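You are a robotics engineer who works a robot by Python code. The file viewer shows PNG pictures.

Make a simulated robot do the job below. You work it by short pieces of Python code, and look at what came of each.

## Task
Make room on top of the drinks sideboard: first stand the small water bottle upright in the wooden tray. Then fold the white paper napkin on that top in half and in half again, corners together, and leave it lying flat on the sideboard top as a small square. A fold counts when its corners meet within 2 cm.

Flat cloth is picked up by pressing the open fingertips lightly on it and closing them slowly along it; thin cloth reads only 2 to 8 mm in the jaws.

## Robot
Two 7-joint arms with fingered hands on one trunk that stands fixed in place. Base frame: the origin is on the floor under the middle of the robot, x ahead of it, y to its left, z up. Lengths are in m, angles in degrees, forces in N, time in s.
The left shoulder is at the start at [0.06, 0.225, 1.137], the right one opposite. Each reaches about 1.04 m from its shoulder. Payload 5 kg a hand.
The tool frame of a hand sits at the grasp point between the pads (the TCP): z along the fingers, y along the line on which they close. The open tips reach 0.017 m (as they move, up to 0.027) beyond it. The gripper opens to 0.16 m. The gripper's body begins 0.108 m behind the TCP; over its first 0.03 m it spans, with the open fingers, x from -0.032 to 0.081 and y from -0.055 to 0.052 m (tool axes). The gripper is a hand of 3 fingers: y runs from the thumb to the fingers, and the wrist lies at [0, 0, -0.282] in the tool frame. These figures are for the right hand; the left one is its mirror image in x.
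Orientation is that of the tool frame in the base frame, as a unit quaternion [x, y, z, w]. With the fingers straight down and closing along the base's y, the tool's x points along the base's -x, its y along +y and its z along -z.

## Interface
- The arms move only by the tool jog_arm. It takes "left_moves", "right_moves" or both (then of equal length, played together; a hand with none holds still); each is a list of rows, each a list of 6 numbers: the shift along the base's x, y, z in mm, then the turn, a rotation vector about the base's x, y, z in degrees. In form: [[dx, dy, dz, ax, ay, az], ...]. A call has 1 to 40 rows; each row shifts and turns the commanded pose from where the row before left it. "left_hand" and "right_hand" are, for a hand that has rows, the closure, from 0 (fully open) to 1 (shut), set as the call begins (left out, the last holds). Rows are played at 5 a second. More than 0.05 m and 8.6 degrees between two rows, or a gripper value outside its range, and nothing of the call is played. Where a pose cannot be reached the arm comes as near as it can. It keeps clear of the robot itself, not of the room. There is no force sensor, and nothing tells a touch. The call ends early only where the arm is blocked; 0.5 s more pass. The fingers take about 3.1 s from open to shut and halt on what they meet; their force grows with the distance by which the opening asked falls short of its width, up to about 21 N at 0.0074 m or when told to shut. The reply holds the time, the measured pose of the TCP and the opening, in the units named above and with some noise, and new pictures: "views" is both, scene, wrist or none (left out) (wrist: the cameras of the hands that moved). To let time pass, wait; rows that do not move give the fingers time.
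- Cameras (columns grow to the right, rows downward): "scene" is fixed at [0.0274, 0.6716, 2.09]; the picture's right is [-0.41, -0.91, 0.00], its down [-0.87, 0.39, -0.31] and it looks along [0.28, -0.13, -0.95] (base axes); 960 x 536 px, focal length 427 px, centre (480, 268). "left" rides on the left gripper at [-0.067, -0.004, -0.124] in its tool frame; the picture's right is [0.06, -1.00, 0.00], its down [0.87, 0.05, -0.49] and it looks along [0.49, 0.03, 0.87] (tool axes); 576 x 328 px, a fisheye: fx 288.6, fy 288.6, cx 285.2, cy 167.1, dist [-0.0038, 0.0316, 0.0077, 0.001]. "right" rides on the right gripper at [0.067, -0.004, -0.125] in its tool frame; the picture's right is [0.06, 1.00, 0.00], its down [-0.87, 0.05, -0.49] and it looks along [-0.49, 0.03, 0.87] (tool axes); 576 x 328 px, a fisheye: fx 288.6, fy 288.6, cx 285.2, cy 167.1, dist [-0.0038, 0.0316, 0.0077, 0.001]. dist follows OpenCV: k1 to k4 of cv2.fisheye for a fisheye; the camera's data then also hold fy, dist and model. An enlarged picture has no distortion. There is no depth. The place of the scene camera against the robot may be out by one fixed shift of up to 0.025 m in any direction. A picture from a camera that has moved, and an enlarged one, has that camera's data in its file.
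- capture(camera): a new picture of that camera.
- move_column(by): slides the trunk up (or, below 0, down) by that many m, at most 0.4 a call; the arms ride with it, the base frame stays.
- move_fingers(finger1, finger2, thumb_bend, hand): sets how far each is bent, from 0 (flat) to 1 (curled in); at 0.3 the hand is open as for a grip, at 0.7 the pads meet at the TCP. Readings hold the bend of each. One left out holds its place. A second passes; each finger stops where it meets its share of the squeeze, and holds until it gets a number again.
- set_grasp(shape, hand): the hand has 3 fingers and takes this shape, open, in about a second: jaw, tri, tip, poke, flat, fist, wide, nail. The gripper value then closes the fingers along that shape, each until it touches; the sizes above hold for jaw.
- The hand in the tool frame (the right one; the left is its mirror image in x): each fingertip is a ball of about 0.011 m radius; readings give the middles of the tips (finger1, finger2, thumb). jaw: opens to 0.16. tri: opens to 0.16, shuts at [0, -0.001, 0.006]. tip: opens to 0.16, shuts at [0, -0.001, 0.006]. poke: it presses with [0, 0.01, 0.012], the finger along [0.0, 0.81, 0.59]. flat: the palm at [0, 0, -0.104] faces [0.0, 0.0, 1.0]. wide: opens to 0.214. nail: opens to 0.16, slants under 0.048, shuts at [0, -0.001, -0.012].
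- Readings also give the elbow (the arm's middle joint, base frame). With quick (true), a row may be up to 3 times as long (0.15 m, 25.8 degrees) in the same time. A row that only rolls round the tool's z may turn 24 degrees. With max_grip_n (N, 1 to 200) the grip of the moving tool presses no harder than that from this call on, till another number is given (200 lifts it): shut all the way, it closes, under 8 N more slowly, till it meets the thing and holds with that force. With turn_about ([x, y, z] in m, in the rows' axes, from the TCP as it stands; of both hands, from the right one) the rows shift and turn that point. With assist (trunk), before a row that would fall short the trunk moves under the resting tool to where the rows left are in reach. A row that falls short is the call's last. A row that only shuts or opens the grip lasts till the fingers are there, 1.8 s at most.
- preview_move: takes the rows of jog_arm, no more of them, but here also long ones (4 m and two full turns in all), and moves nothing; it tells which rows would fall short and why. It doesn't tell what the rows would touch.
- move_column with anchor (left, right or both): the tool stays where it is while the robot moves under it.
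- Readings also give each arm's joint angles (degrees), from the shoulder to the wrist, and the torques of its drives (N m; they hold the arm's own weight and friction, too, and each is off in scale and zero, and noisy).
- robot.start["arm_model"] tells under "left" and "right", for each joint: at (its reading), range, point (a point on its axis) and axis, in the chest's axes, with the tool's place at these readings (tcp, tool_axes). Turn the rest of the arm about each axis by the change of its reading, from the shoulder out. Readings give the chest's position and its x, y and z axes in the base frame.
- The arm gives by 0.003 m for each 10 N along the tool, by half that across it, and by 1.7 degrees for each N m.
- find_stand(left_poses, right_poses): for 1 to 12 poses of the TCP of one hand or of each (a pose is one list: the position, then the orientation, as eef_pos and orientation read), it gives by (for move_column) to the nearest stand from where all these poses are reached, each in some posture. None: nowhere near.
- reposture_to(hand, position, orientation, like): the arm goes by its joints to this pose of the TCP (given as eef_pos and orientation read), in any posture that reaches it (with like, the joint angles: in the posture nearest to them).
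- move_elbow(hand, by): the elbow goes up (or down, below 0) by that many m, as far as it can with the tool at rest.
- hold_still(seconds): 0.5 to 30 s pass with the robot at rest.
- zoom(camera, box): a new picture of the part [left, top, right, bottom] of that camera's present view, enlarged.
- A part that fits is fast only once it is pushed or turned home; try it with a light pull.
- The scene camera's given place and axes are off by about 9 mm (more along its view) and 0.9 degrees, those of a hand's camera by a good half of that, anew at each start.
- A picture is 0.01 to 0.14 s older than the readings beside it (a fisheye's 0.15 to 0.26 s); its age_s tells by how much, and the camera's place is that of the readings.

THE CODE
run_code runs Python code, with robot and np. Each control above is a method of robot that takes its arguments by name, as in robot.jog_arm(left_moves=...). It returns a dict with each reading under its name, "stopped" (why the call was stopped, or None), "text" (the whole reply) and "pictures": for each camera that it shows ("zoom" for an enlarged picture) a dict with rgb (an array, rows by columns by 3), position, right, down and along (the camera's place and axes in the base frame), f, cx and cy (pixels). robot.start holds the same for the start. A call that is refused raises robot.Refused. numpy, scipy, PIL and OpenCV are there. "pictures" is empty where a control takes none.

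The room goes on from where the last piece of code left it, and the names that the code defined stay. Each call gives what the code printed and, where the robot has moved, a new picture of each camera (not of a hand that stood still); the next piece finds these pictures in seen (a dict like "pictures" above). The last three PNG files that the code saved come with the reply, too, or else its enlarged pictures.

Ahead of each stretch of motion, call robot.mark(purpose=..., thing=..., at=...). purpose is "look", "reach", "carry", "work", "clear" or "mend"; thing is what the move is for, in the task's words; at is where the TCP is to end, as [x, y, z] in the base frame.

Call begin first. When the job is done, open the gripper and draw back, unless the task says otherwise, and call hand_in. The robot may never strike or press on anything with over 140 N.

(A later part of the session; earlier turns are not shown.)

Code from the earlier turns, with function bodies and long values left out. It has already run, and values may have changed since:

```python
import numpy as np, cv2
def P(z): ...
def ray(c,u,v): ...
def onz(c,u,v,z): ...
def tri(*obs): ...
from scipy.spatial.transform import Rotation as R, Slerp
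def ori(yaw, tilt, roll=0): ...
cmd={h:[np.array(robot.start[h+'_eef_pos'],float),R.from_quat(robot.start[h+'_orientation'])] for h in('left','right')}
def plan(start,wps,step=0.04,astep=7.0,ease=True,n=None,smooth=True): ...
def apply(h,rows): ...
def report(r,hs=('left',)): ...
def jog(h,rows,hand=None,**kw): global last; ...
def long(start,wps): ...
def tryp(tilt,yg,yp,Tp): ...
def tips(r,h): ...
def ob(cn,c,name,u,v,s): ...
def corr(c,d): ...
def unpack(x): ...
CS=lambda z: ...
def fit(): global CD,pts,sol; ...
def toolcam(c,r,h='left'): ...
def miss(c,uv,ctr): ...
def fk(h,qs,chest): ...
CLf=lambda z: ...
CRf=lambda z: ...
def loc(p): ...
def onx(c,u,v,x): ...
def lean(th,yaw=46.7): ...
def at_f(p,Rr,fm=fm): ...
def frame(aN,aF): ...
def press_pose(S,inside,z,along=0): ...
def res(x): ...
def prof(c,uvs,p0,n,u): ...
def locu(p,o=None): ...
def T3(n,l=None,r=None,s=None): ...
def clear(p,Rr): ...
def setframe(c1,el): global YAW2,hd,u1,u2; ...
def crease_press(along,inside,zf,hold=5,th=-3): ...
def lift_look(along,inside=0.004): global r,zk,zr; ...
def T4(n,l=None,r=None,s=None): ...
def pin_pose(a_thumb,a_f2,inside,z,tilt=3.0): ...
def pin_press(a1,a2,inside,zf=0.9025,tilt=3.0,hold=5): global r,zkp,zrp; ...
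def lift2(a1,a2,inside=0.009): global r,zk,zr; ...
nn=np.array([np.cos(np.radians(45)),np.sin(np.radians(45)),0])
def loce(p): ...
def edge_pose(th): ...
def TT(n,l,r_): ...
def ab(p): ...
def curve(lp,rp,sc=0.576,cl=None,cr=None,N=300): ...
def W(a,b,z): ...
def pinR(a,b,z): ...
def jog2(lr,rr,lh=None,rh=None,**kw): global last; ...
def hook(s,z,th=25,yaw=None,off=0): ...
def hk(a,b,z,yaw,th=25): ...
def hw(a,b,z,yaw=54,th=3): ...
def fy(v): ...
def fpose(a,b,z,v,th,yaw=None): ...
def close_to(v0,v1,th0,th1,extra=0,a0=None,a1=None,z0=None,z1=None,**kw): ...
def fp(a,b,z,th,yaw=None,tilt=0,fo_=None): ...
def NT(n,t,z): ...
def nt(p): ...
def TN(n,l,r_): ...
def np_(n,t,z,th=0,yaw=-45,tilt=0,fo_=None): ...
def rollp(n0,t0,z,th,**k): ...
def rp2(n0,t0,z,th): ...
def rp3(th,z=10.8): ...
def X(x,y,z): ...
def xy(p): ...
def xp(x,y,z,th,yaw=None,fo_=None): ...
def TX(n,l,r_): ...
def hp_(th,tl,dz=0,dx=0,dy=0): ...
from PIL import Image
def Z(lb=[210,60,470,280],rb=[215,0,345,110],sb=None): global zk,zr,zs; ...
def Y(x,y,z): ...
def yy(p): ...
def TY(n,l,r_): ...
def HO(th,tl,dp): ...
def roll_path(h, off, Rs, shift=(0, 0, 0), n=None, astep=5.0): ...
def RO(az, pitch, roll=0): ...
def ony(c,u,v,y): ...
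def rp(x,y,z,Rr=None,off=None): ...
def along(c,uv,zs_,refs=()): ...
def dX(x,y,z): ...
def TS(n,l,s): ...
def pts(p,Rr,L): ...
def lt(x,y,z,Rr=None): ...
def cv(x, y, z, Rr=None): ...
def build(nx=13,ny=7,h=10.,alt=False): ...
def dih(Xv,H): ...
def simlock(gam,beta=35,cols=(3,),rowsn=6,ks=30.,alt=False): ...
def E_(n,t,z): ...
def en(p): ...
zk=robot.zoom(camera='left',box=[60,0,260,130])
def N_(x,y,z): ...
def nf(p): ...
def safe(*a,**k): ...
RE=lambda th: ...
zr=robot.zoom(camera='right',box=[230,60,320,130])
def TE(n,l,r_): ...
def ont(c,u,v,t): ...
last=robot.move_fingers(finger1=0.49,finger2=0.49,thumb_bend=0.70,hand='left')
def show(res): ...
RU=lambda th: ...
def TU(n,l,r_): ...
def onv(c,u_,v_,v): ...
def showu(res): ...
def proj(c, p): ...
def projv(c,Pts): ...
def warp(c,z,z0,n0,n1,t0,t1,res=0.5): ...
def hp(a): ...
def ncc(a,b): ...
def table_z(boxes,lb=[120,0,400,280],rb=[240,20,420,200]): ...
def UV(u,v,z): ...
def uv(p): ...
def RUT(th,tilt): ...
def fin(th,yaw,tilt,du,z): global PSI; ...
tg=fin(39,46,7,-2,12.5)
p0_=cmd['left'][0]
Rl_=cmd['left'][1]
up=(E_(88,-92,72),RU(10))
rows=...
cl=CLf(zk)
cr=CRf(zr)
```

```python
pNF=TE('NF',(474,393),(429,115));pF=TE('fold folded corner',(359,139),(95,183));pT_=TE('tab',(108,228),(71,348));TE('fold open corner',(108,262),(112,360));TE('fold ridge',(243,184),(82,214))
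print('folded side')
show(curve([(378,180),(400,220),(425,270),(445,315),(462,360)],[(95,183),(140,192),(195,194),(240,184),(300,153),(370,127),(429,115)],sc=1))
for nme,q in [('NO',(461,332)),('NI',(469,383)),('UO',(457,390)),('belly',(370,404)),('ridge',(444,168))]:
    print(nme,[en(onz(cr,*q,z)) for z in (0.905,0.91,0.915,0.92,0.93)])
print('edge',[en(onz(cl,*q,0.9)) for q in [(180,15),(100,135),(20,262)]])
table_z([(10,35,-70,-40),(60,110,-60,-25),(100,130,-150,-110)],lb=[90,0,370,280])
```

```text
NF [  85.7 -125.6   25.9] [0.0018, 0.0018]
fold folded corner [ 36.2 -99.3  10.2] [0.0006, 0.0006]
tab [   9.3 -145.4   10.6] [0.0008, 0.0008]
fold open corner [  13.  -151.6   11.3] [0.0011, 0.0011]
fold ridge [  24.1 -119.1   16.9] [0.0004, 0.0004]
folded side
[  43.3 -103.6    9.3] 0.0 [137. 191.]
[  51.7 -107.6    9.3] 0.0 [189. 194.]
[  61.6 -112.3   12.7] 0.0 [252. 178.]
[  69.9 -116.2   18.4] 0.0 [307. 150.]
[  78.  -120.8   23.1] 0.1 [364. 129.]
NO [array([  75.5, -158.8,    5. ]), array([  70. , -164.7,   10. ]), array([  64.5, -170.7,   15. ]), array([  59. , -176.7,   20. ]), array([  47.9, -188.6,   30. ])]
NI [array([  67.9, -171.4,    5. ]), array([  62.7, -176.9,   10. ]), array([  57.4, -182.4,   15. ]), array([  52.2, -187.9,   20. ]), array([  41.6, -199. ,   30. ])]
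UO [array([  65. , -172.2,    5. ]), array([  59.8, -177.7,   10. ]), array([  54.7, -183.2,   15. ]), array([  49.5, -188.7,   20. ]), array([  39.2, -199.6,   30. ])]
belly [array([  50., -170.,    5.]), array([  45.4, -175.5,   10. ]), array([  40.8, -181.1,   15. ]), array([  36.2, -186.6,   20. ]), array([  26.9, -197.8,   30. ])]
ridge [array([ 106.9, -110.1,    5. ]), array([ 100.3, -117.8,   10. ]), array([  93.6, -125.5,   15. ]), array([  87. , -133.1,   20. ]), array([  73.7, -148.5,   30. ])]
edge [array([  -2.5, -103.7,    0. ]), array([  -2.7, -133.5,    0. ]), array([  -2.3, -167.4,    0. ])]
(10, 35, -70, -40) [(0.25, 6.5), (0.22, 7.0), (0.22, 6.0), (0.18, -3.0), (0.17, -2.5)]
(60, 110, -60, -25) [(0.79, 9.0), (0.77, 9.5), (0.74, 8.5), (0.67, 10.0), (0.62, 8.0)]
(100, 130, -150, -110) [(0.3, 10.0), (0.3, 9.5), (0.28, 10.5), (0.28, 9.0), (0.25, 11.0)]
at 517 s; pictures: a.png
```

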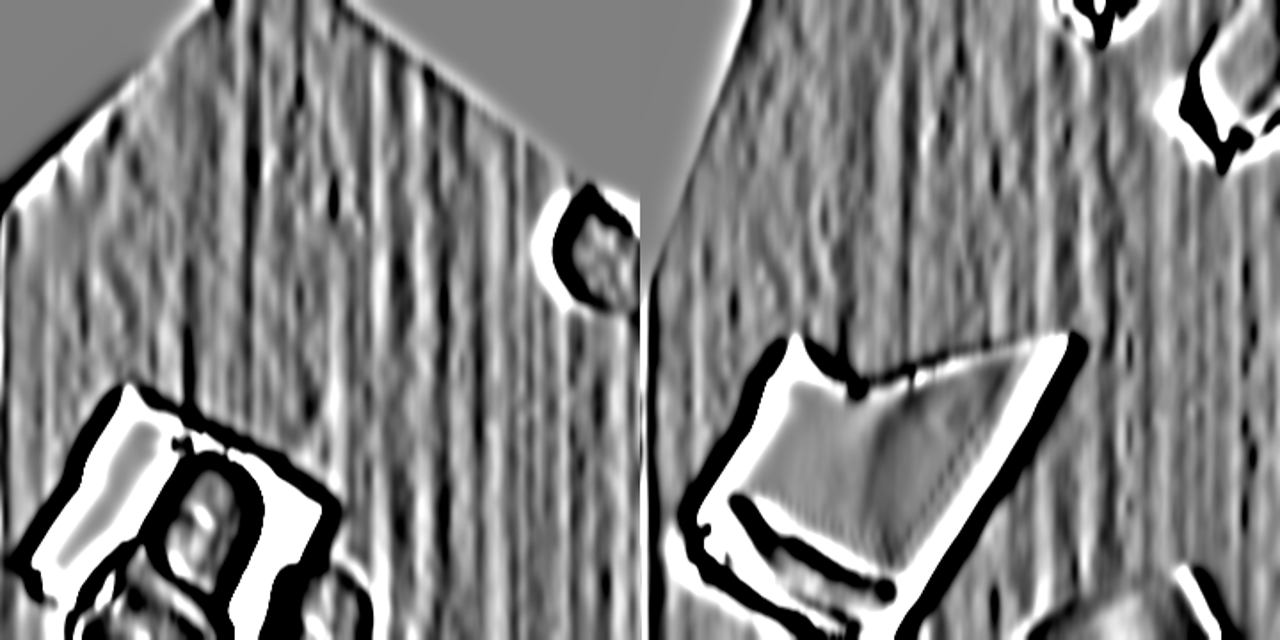

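```python
PSI=62.;ORG=np.array([48.4,-137.9])
land=(UV(0.5,-5,22.5),RU(-1))
rows=plan(cmd['left'],[(UV(0.5,-5,56),RU(-1)),(UV(0.5,-5,40),RU(-1)),land],step=0.008,astep=4)
print(len(rows),np.array(rows).sum(0).round(1))
robot.mark(purpose='reach',thing='white paper napkin',at=[float(x) for x in land[0]])
jog('left',rows,hand=0.85)
print([uv(p) for p in tips(last,'left')])
Z(lb=[190,70,380,260],rb=[262,62,372,162])
```

```text
14 [  9.1 -58.5 -49.5 -10.9  -1.7  16. ]
t 520.2 stopped None chest [0.0005, 0.0008, 1.1358]
left pos [0.5874 0.3876 0.9259] err mm [ 0.6 -1.5  3.4] ang [0.65 0.02 0.14] open 0.024 bend [0.64, 0.64, 0.64]
  tips [[-0.0154, 0.0224, 0.0059], [0.0148, 0.022, 0.0056], [0.0002, -0.0244, 0.0045]]
  q [56.6, 53.0, 69.0, 97.6, -99.1, 93.4, -68.9] tau [-6.52, -34.19, 14.02, -3.59, 0.02, 0.03, 0.07] elbow [0.2684, 0.5427, 1.2667]
[array([-23.6,  10.2,  20.1]), array([-23.1, -20. ,  20.5]), array([23.3, -5.3, 21.2])]
at 520 s; pictures: scene, left, a.png, b.png
```

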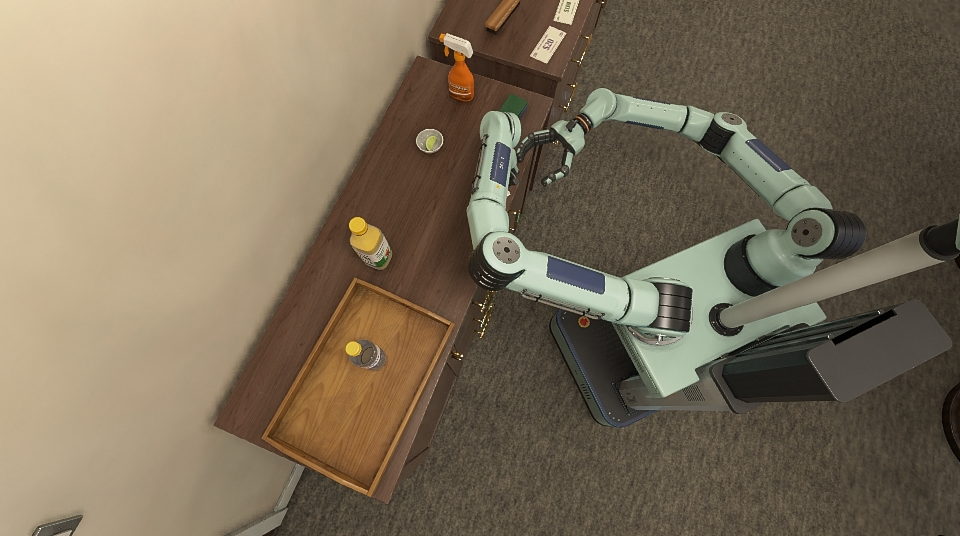

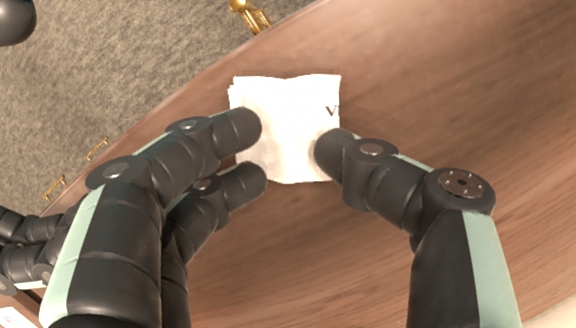

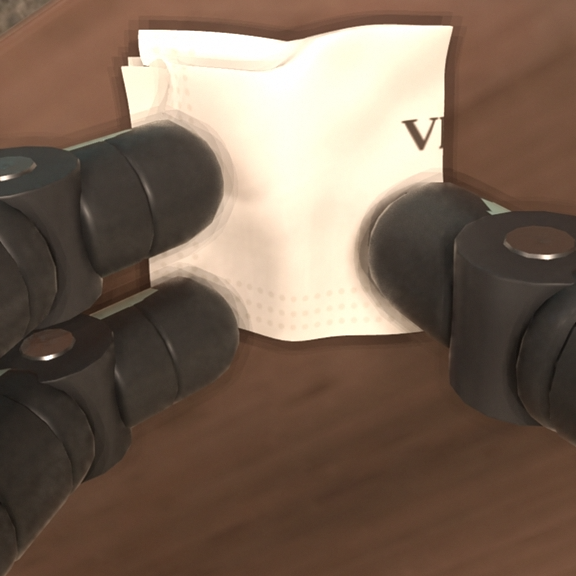

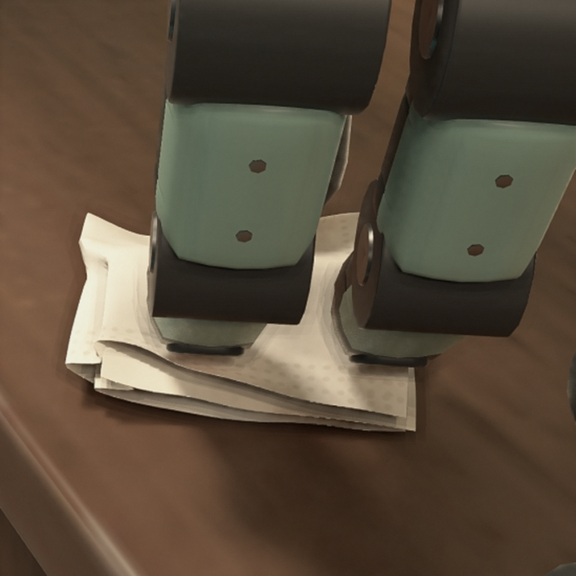

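```python
ORG0=ORG.copy();wps=[]
for k,(ps,fr) in enumerate([(58,0.2),(45,0.45),(25,0.7),(3,0.88),(-20,1.0)]):
    PSI=float(ps);ORG=ORG0+fr*(np.array([98,-88])-ORG0);wps.append((UV(0.5,-5,20.3+0.8*fr),RU(-1.5)))
rows=[[0,0,-1.1,0,0,0]]*2+plan((cmd['left'][0]-np.array([0,0,0.0022]),cmd['left'][1]),wps,step=0.009,astep=7)
print(len(rows),np.array(rows).sum(0).round(1))
robot.mark(purpose='carry',thing='white paper napkin',at=[float(x) for x in wps[-1][0]])
jog('left',rows)
print([uv(p) for p in tips(last,'left')])
Z(lb=[190,60,380,250],rb=[272,48,382,138])
```

```text
17 [ -2.3  64.1  -1.4  -0.5  -0.1 -82. ]
t 524.1 stopped None chest [0.0005, 0.0009, 1.1363]
left pos [0.584  0.4518 0.9232] err mm [-0.5 -1.4  2.1] ang [-0.22 -0.14  0.17] open 0.024 bend [0.64, 0.64, 0.64]
  tips [[-0.0152, 0.0227, 0.0056], [0.0149, 0.0227, 0.0058], [0.0002, -0.0244, 0.0045]]
  q [59.2, 50.6, 64.8, 91.7, -94.1, 91.7, -160.9] tau [-7.03, -35.84, 12.96, -5.0, 0.05, 0.22, 0.07] elbow [0.2541, 0.5491, 1.2751]
[array([-23.4,   9. ,  18.1]), array([-23.3, -21. ,  18. ]), array([23.7, -6.2, 18.1])]
at 524 s; pictures: scene, left, a.png, b.png
```

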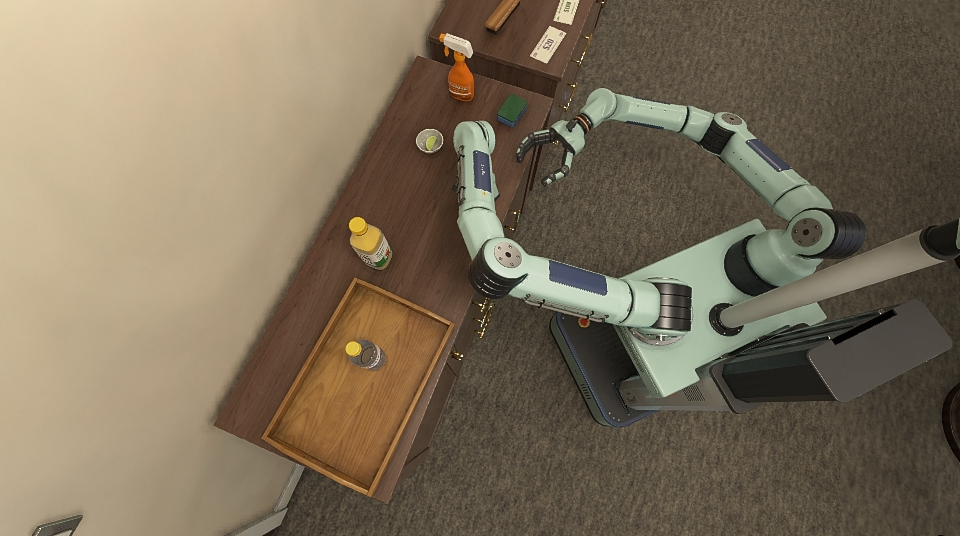

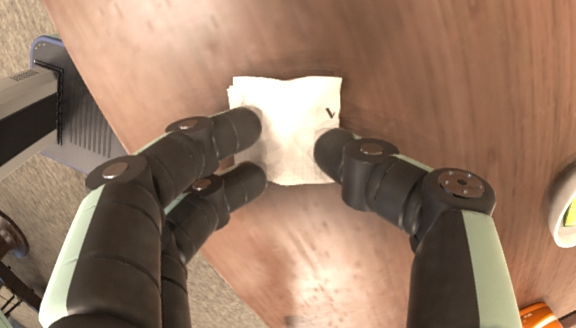

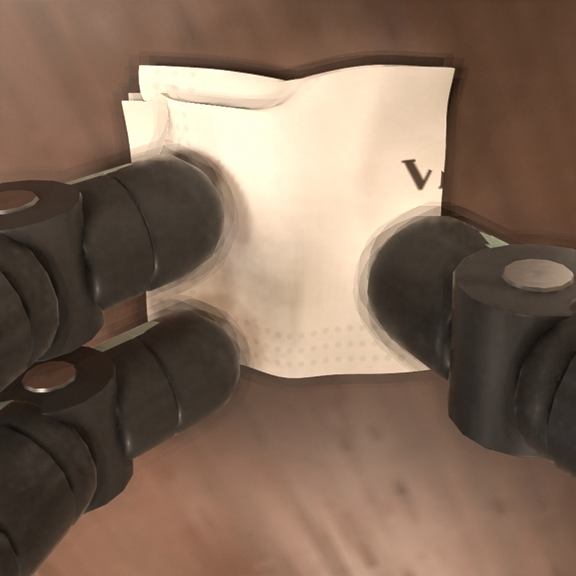

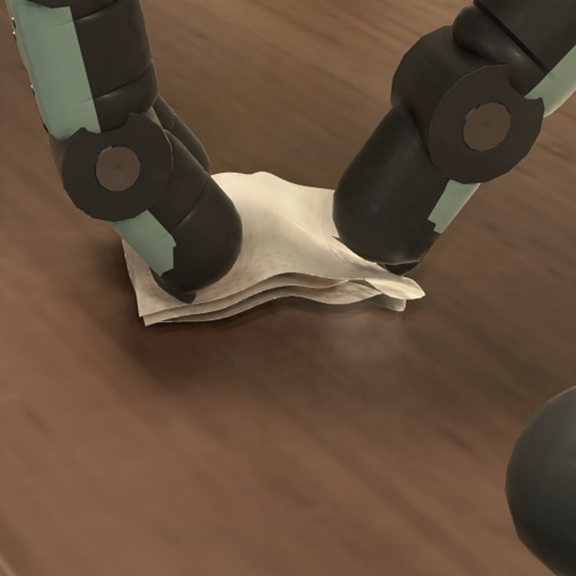

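```python
pT=cmd['left'][0]+np.array([0,0,0.056])
robot.mark(purpose='clear',thing='white paper napkin',at=[float(x) for x in pT])
jog('left',[[0,0,z,0,0,0] for z in (2,3,5,7,10,13,11,5)])
print([uv(p) for p in tips(last,'left')])
Z(lb=[210,40,360,190],rb=[280,55,365,125])
```

```text
t 526.2 stopped None chest [-0.0007, 0.0001, 1.1377]
left pos [0.5862 0.4528 0.9796] err mm [ 1.7 -0.4  2.5] ang [-0.12 -0.2   0.32] open 0.024 bend [0.64, 0.64, 0.64]
  tips [[-0.0152, 0.0227, 0.0056], [0.0149, 0.0227, 0.0058], [0.0002, -0.0244, 0.0045]]
  q [58.5, 46.6, 67.3, 89.4, -92.1, 97.0, -164.9] tau [-6.68, -34.97, 13.06, -5.1, 0.02, 0.19, 0.04] elbow [0.2473, 0.5419, 1.3063]
[array([-21.1,   9. ,  74.5]), array([-20.8, -21.1,  74.4]), array([26.2, -6.1, 74.5])]
at 526 s; pictures: scene, left, a.png, b.png
```

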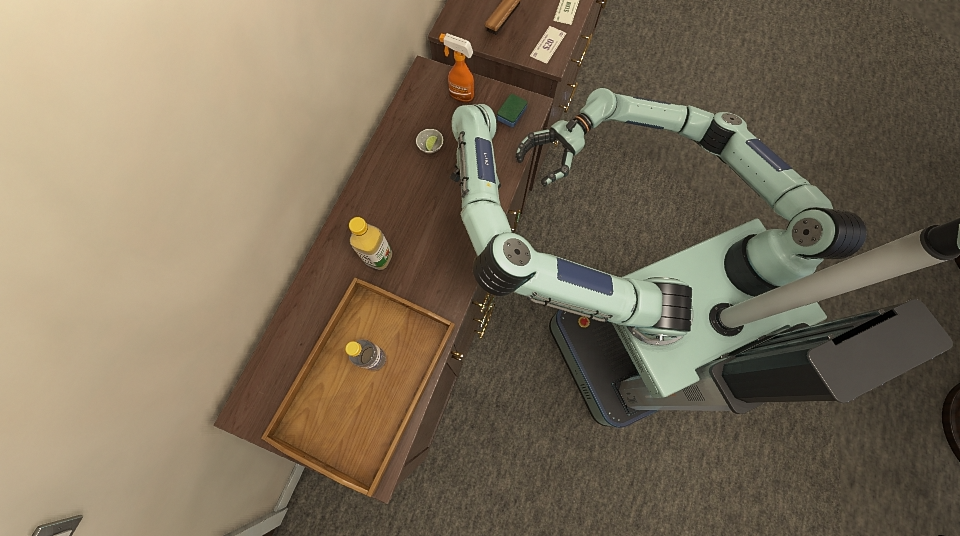

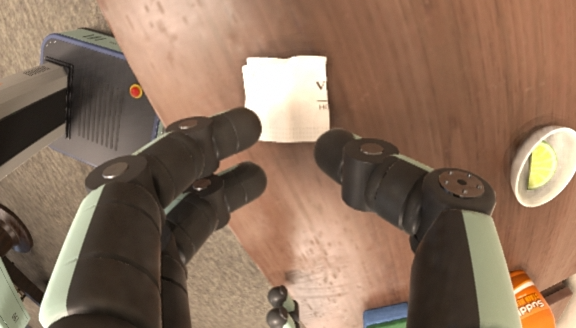

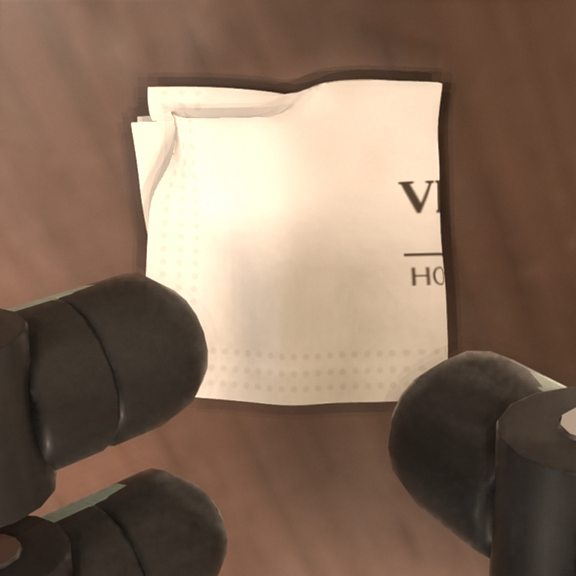

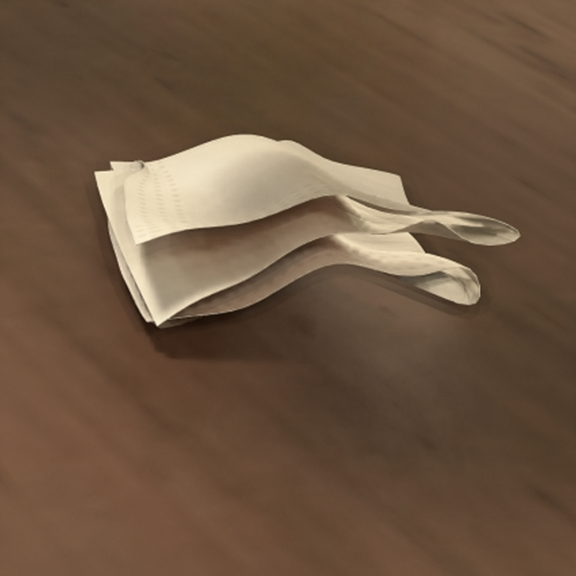

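```python
cl=CLf(zk);cr=CRf(zr)
pNO=TU('NO (extrapolated)',(149,394),(134,245));pNF=TU('NF (extrapolated)',(450,401),(520,236))
TU('fold folded corner',(442,83),(401,177));TU('tab',(148,87),(110,162));TU('fold open corner',(131,123),(95,173));TU('L1 fold corner',(173,113),(137,163))
print('L1 open end')
showu(curve([(200,398),(240,401),(280,405),(300,405),(340,402),(385,402)],[(134,245),(175,232),(240,225),(285,209),(320,197),(342,195),(380,206),(420,211),(470,213),(505,223),(520,236)],sc=1))
for nme,q in [('NO',(134,245)),('NI',(159,327)),('UI',(149,321)),('UO',(164,326)),('UF',(480,288)),('UF low',(465,305)),('ridge L1',(340,195)),('ridge L4',(335,264)),('NF',(520,236))]:
    print(nme,[uv(onv(cr,*q,v)) for v in (-20,-23,-26)])
table_z([(30,60,-60,-20),(150,180,-80,-30),(80,130,-35,-5)],lb=[150,0,410,260])
zq=robot.zoom(camera='right',box=[285,72,325,108]);Image.fromarray(P(zq)['rgb']).save('b.png')
zq2=robot.zoom(camera='right',box=[322,72,362,108]);Image.fromarray(P(zq2)['rgb']).save('c.png')
```

```text
NO (extrapolated) [-30.6 -19.8  21.4] [0.4 0.4]
NF (extrapolated) [ 29.2 -23.5  24. ] [2.1 2.1]
fold folded corner [28.1 31.9 10.1] [2. 2.]
tab [-25.2  34.7  11.9] [0.5 0.5]
fold open corner [-28.8  28.9  12.3] [0.5 0.5]
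L1 fold corner [-20.9  30.4  13.5] [0.5 0.5]
L1 open end
[-20.6 -20.   23.9] 0.0 [195. 230.]
[-12.9 -20.3  25.1] 0.0 [245. 223.]
[ -5.1 -20.3  28. ] 0.0 [296. 205.]
[ -1.3 -19.9  29.1] 0.0 [320. 197.]
[  6.1 -19.9  28.4] 0.1 [365. 202.]
[ 14.6 -20.9  27.3] 0.0 [418. 211.]
NO [array([-30.2, -20. ,  21.4]), array([-30.8, -23. ,  22.8]), array([-31.4, -26. ,  24.2])]
NI [array([-24.8, -20. ,   7.3]), array([-25.5, -23. ,   8.9]), array([-26.1, -26. ,  10.4])]
UI [array([-26.5, -20. ,   8.4]), array([-27.2, -23. ,   9.9]), array([-27.9, -26. ,  11.5])]
UO [array([-23.9, -20. ,   7.5]), array([-24.6, -23. ,   9. ]), array([-25.3, -26. ,  10.6])]
UF [array([ 28.3, -20. ,  13.6]), array([ 27. , -23. ,  15.1]), array([ 25.7, -26. ,  16.6])]
UF low [array([ 26.3, -20. ,  10.6]), array([ 25.1, -23. ,  12.2]), array([ 23.8, -26. ,  13.7])]
ridge L1 [array([  1.8, -20. ,  29.5]), array([  0.9, -23. ,  30.8]), array([ -0.1, -26. ,  32.1])]
ridge L4 [array([  3., -20.,  18.]), array([  2. , -23. ,  19.5]), array([  1. , -26. ,  20.9])]
NF [array([ 32.9, -20. ,  22.6]), array([ 31.6, -23. ,  24. ]), array([ 30.3, -26. ,  25.4])]
(30, 60, -60, -20) [(0.55, 5.0), (0.52, 5.5), (0.46, 4.5), (0.37, 6.0), (0.33, 4.0)]
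(150, 180, -80, -30) [(0.74, 8.5), (0.73, 8.0), (0.53, 9.0), (0.49, 7.5), (0.23, 13.5)]
(80, 130, -35, -5) [(0.41, 7.5), (0.37, 8.0), (0.29, 7.0), (0.24, 6.5), (0.22, 13.5)]
at 526 s; pictures: a.png, b.png, c.png
```

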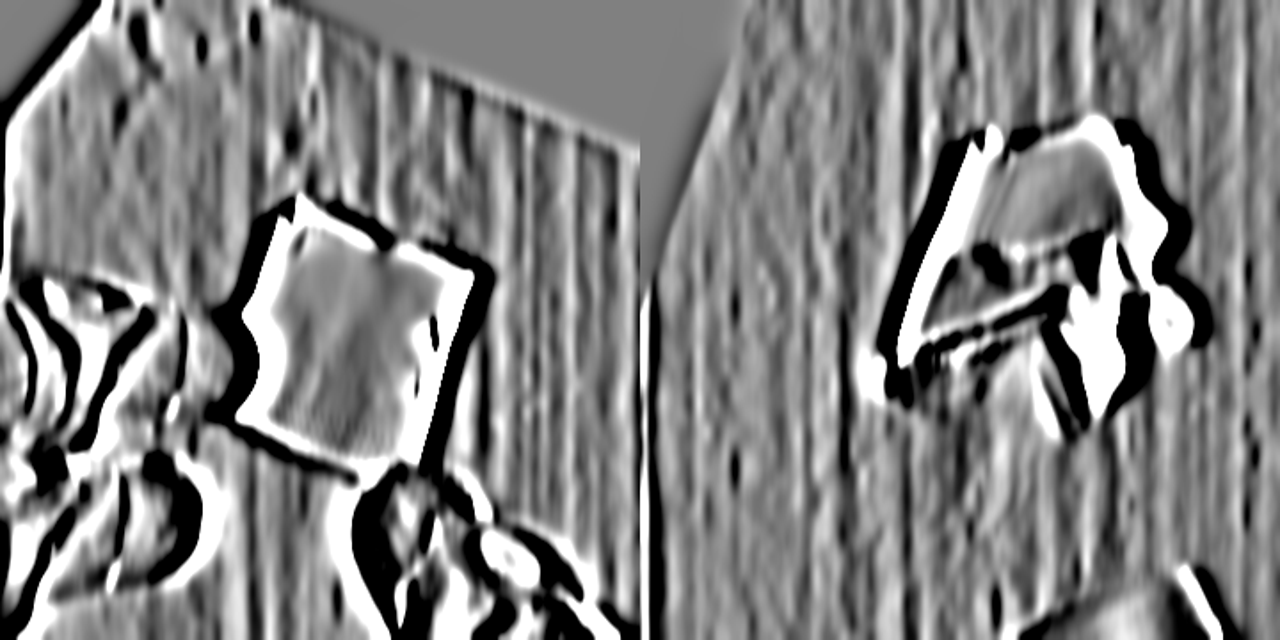

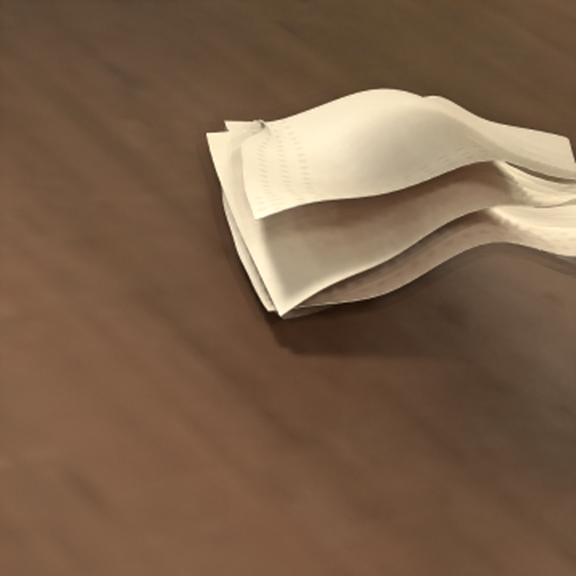

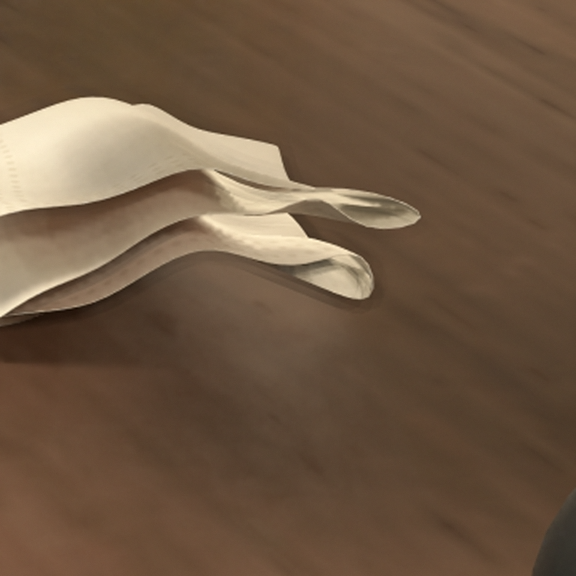

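```python
PSI=-10.
pL=E_(-110,-70,150);RLf=RU(25)
pR=cmd['right'][0]+cmd['right'][1].apply([0,0,-0.12])-0.04*nn+np.array([0,0,0.05])
lr=plan(cmd['left'],[(E_(50,-88,115),RU(5)),(pL,RLf)],step=0.022,astep=4)
rr=plan(cmd['right'],[(pR,cmd['right'][1])],n=len(lr))
print(len(lr),np.array(lr).sum(0).round(1),np.array(rr).sum(0).round(1),en(pR))
pv=robot.preview_move(left_moves=lr,right_moves=rr);print(pv['text'][:400])
```

```text
13 [-162.4 -130.    72.9   14.7  -22.    10. ] [   6.  -140.5   74.9    0.     0.     0. ] [-125.1 -335.6  126.9]
every row is in reach
left fingertips at the last pose, as now bent (base frame): [[0.399, 0.324, 1.038], [0.417, 0.3, 1.038], [0.442, 0.337, 1.059]]
right fingertips at the last pose, as now bent (base frame): [[0.648, 0.149, 1.04], [0.65, 0.143, 1.01], [0.544, 0.113, 1.025]]
at 526 s; pictures: scene
```

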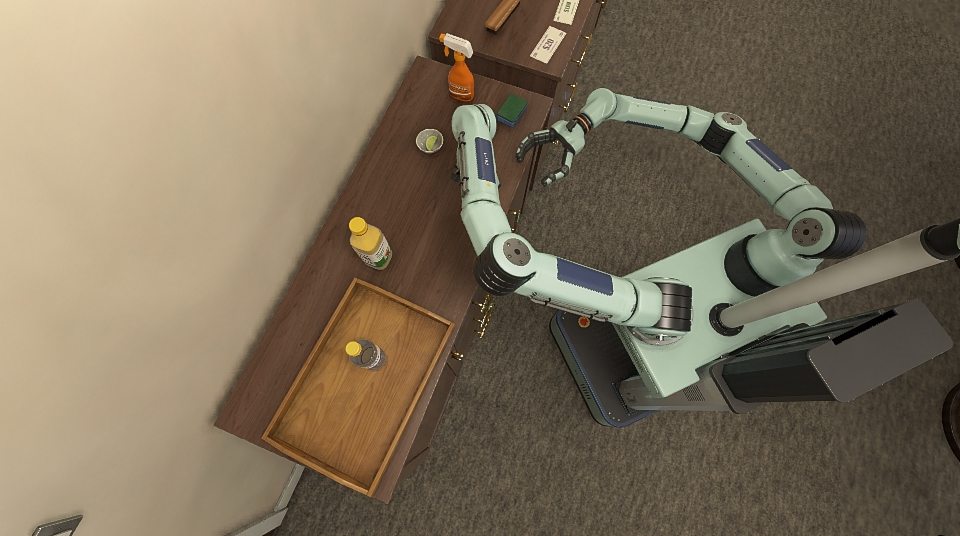

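```python
robot.mark(purpose='clear',thing='white paper napkin',at=[float(x) for x in pL])
jog2(lr,rr,lh=0.0,rh=0.0)
cap_l=robot.capture(camera='left');cap_r=robot.capture(camera='right')
def box_at(cam,key,p,half):
    c=P(cam);d=p-np.array(c['position']);x=d@np.array(c['right']);y=d@np.array(c['down']);z=d@np.array(c['along'])
    r_=np.hypot(x,y);th=np.arctan2(r_,z);k=c.get('dist',[0,0,0,0]);thd=th*(1+k[0]*th**2+k[1]*th**4+k[2]*th**6+k[3]*th**8)
    u_=c['cx']+c['f']*thd*x/r_;v_=c['cy']+c['f']*thd*y/r_
    return [int(u_-half),int(v_-half),int(u_+half),int(v_+half)]
pc_=E_(99,-83,12)
bl=box_at(cap_l,'left',pc_,42);br=box_at(cap_r,'right',pc_,36);print(bl,br)
Z(lb=bl,rb=br,sb=[440,150,520,230])
```

```text
t 529.2 stopped None chest [-0.001, -0.0003, 1.1354]
left pos [0.4226 0.3228 1.0522] err mm [ 0.5 -0.3  2.2] ang [-0.27 -0.48  0.34] open 0.16 bend [0.3, 0.3, 0.28]
  tips [[-0.0149, 0.0905, 0.0071], [0.0148, 0.0892, 0.0067], [0.0, -0.0917, 0.0051]]
  q [88.0, 27.5, 110.3, 143.3, -98.8, 82.1, -103.7] tau [-3.15, -15.94, 8.07, -8.5, -0.51, -0.06, -0.02] elbow [0.1048, 0.5114, 1.4196]
right pos [0.599  0.1244 1.026 ] err mm [-0.3 -0.2 -0.9] ang [-0.22 -0.18 -0.27] open 0.1601 bend [0.3, 0.3, 0.28]
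  tips [[0.015, 0.091, 0.0074], [-0.0153, 0.0907, 0.0069], [0.0003, -0.0923, 0.0057]]
  q [31.6, 93.5, 83.1, 80.8, -54.0, 71.2, -3.2] tau [-11.29, -23.44, 12.36, 3.2, 1.73, 0.11, 0.02] elbow [0.42, -0.3797, 1.048]
Traceback (most recent call last):
  File "code329", line 10, in <module>
    bl=box_at(cap_l,'left',pc_,42);br=box_at(cap_r,'right',pc_,36);print(bl,br)
  File "code329", line 5, in box_at
    c=P(cam);d=p-np.array(c['position']);x=d@np.array(c['right']);y=d@np.array(c['down']);z=d@np.array(c['along'])
  File "code3", line 2, in P
    def P(z): return z['pictures']['zoom']
                     ~~~~~~~~~~~~~^^^^^^^^
KeyError: 'zoom'
at 529 s; pictures: scene, right, left
```

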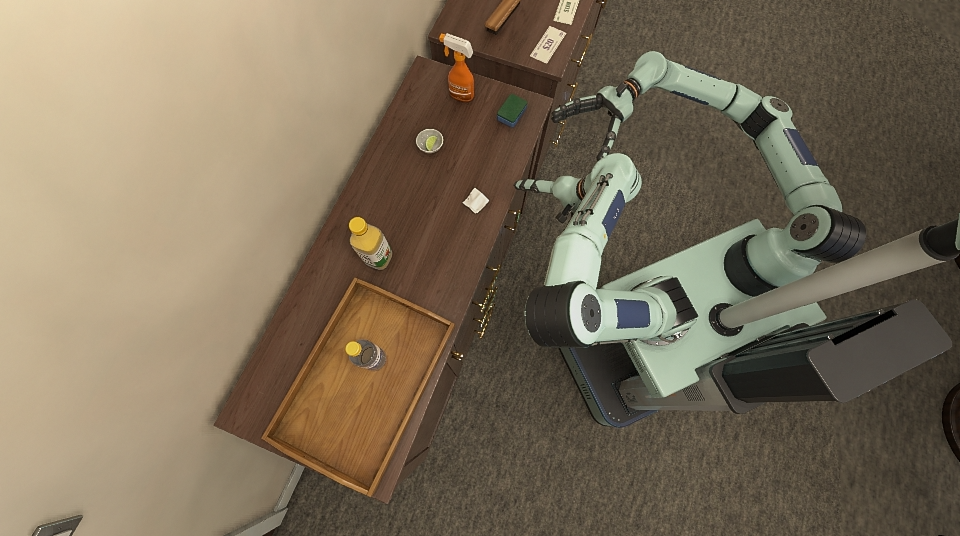

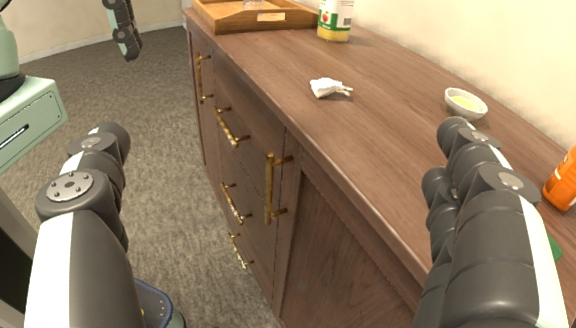

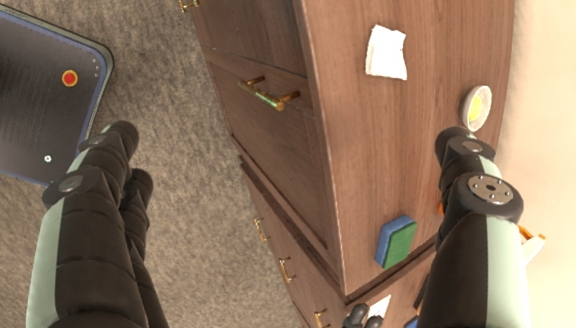

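```python
Z(lb=[350,17,422,89],rb=[302,60,360,118])
s_now=robot.capture(camera='scene')['pictures']['scene']['rgb'];s0=robot.start['pictures']['scene']['rgb']
Image.fromarray(np.hstack([s0[20:510,200:580],s_now[20:510,200:580]])).resize((1140,735),Image.LANCZOS).save('c.png')
```

```text
at 529 s; pictures: a.png, b.png, c.png
```

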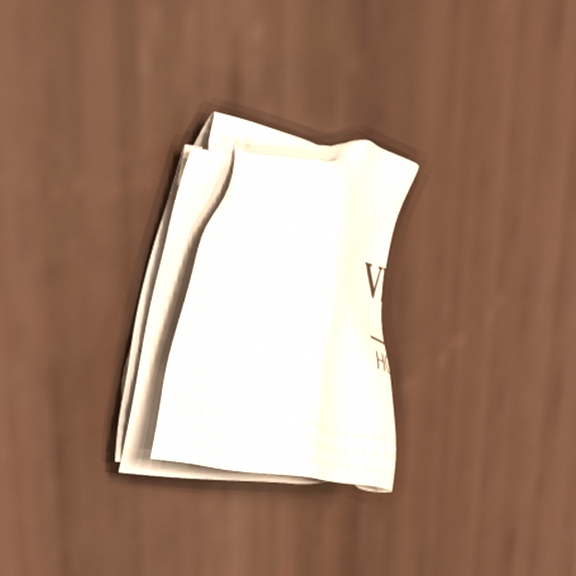

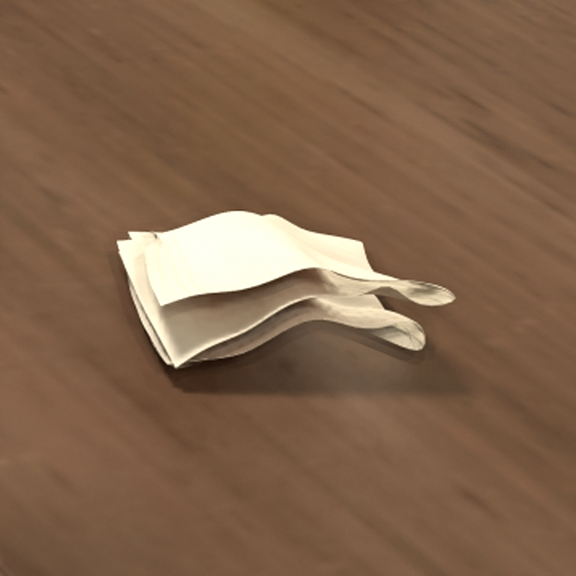

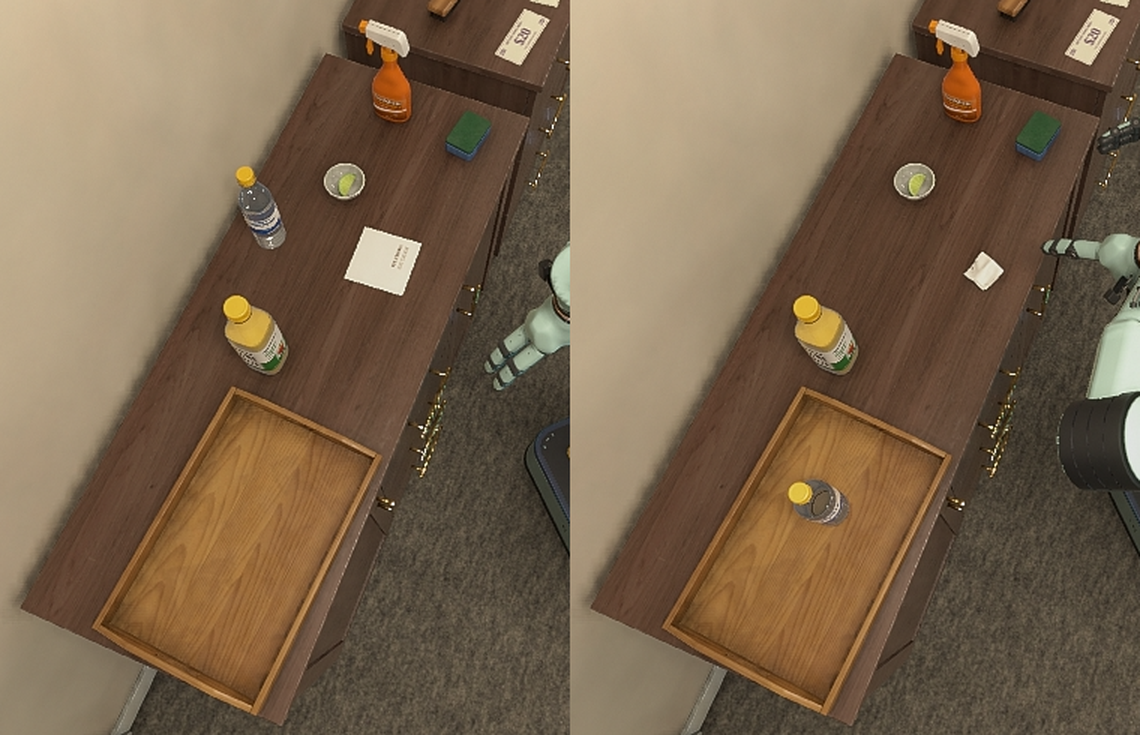

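```python
a=TE('top corner',(152,459),(162,306));b=TE('2nd corner',(119,473),(175,368));c=TE('lower corner',(115,461),(168,364))
nf=TE('folded corner top',(393,491),(456,296));rd=TE('ridge',(318,477),(312,268));ff=TE('fold corner',(420,165),(363,241));tb=TE('tab',(213,112),(128,232))
print('gaps mm',[round(1000*np.linalg.norm(x-y),1) for x,y in ((a,b),(a,c),(b,c))],'sides',[round(1000*np.linalg.norm((x-y)[:2]),1) for x,y in ((b,nf),(nf,ff),(ff,tb),(tb,b))],'ridge over lowest corner',round(1000*(rd[2]-b[2]),1))
```

```text
top corner [ 60.6 -96.7  18.9] [0.0013, 0.0013]
2nd corner [  62.5 -101.6    7.2] [0.0012, 0.0012]
lower corner [ 62.2 -99.3   6.9] [0.0013, 0.0013]
folded corner top [ 116.6 -119.8   21.4] [0.0016, 0.0016]
ridge [  89.2 -107.5   27.7] [0.0003, 0.0003]
fold corner [135.1 -66.7   7. ] [0.0015, 0.0015]
tab [ 84.5 -46.3   8.8] [0.0013, 0.0013]
gaps mm [np.float64(12.8), np.float64(12.4), np.float64(2.4)] sides [np.float64(57.1), np.float64(56.2), np.float64(54.6), np.float64(59.5)] ridge over lowest corner 20.5
at 529 s; pictures: none, as the robot has not moved
```

Request:
hand_in()

```text
Handed in.
```

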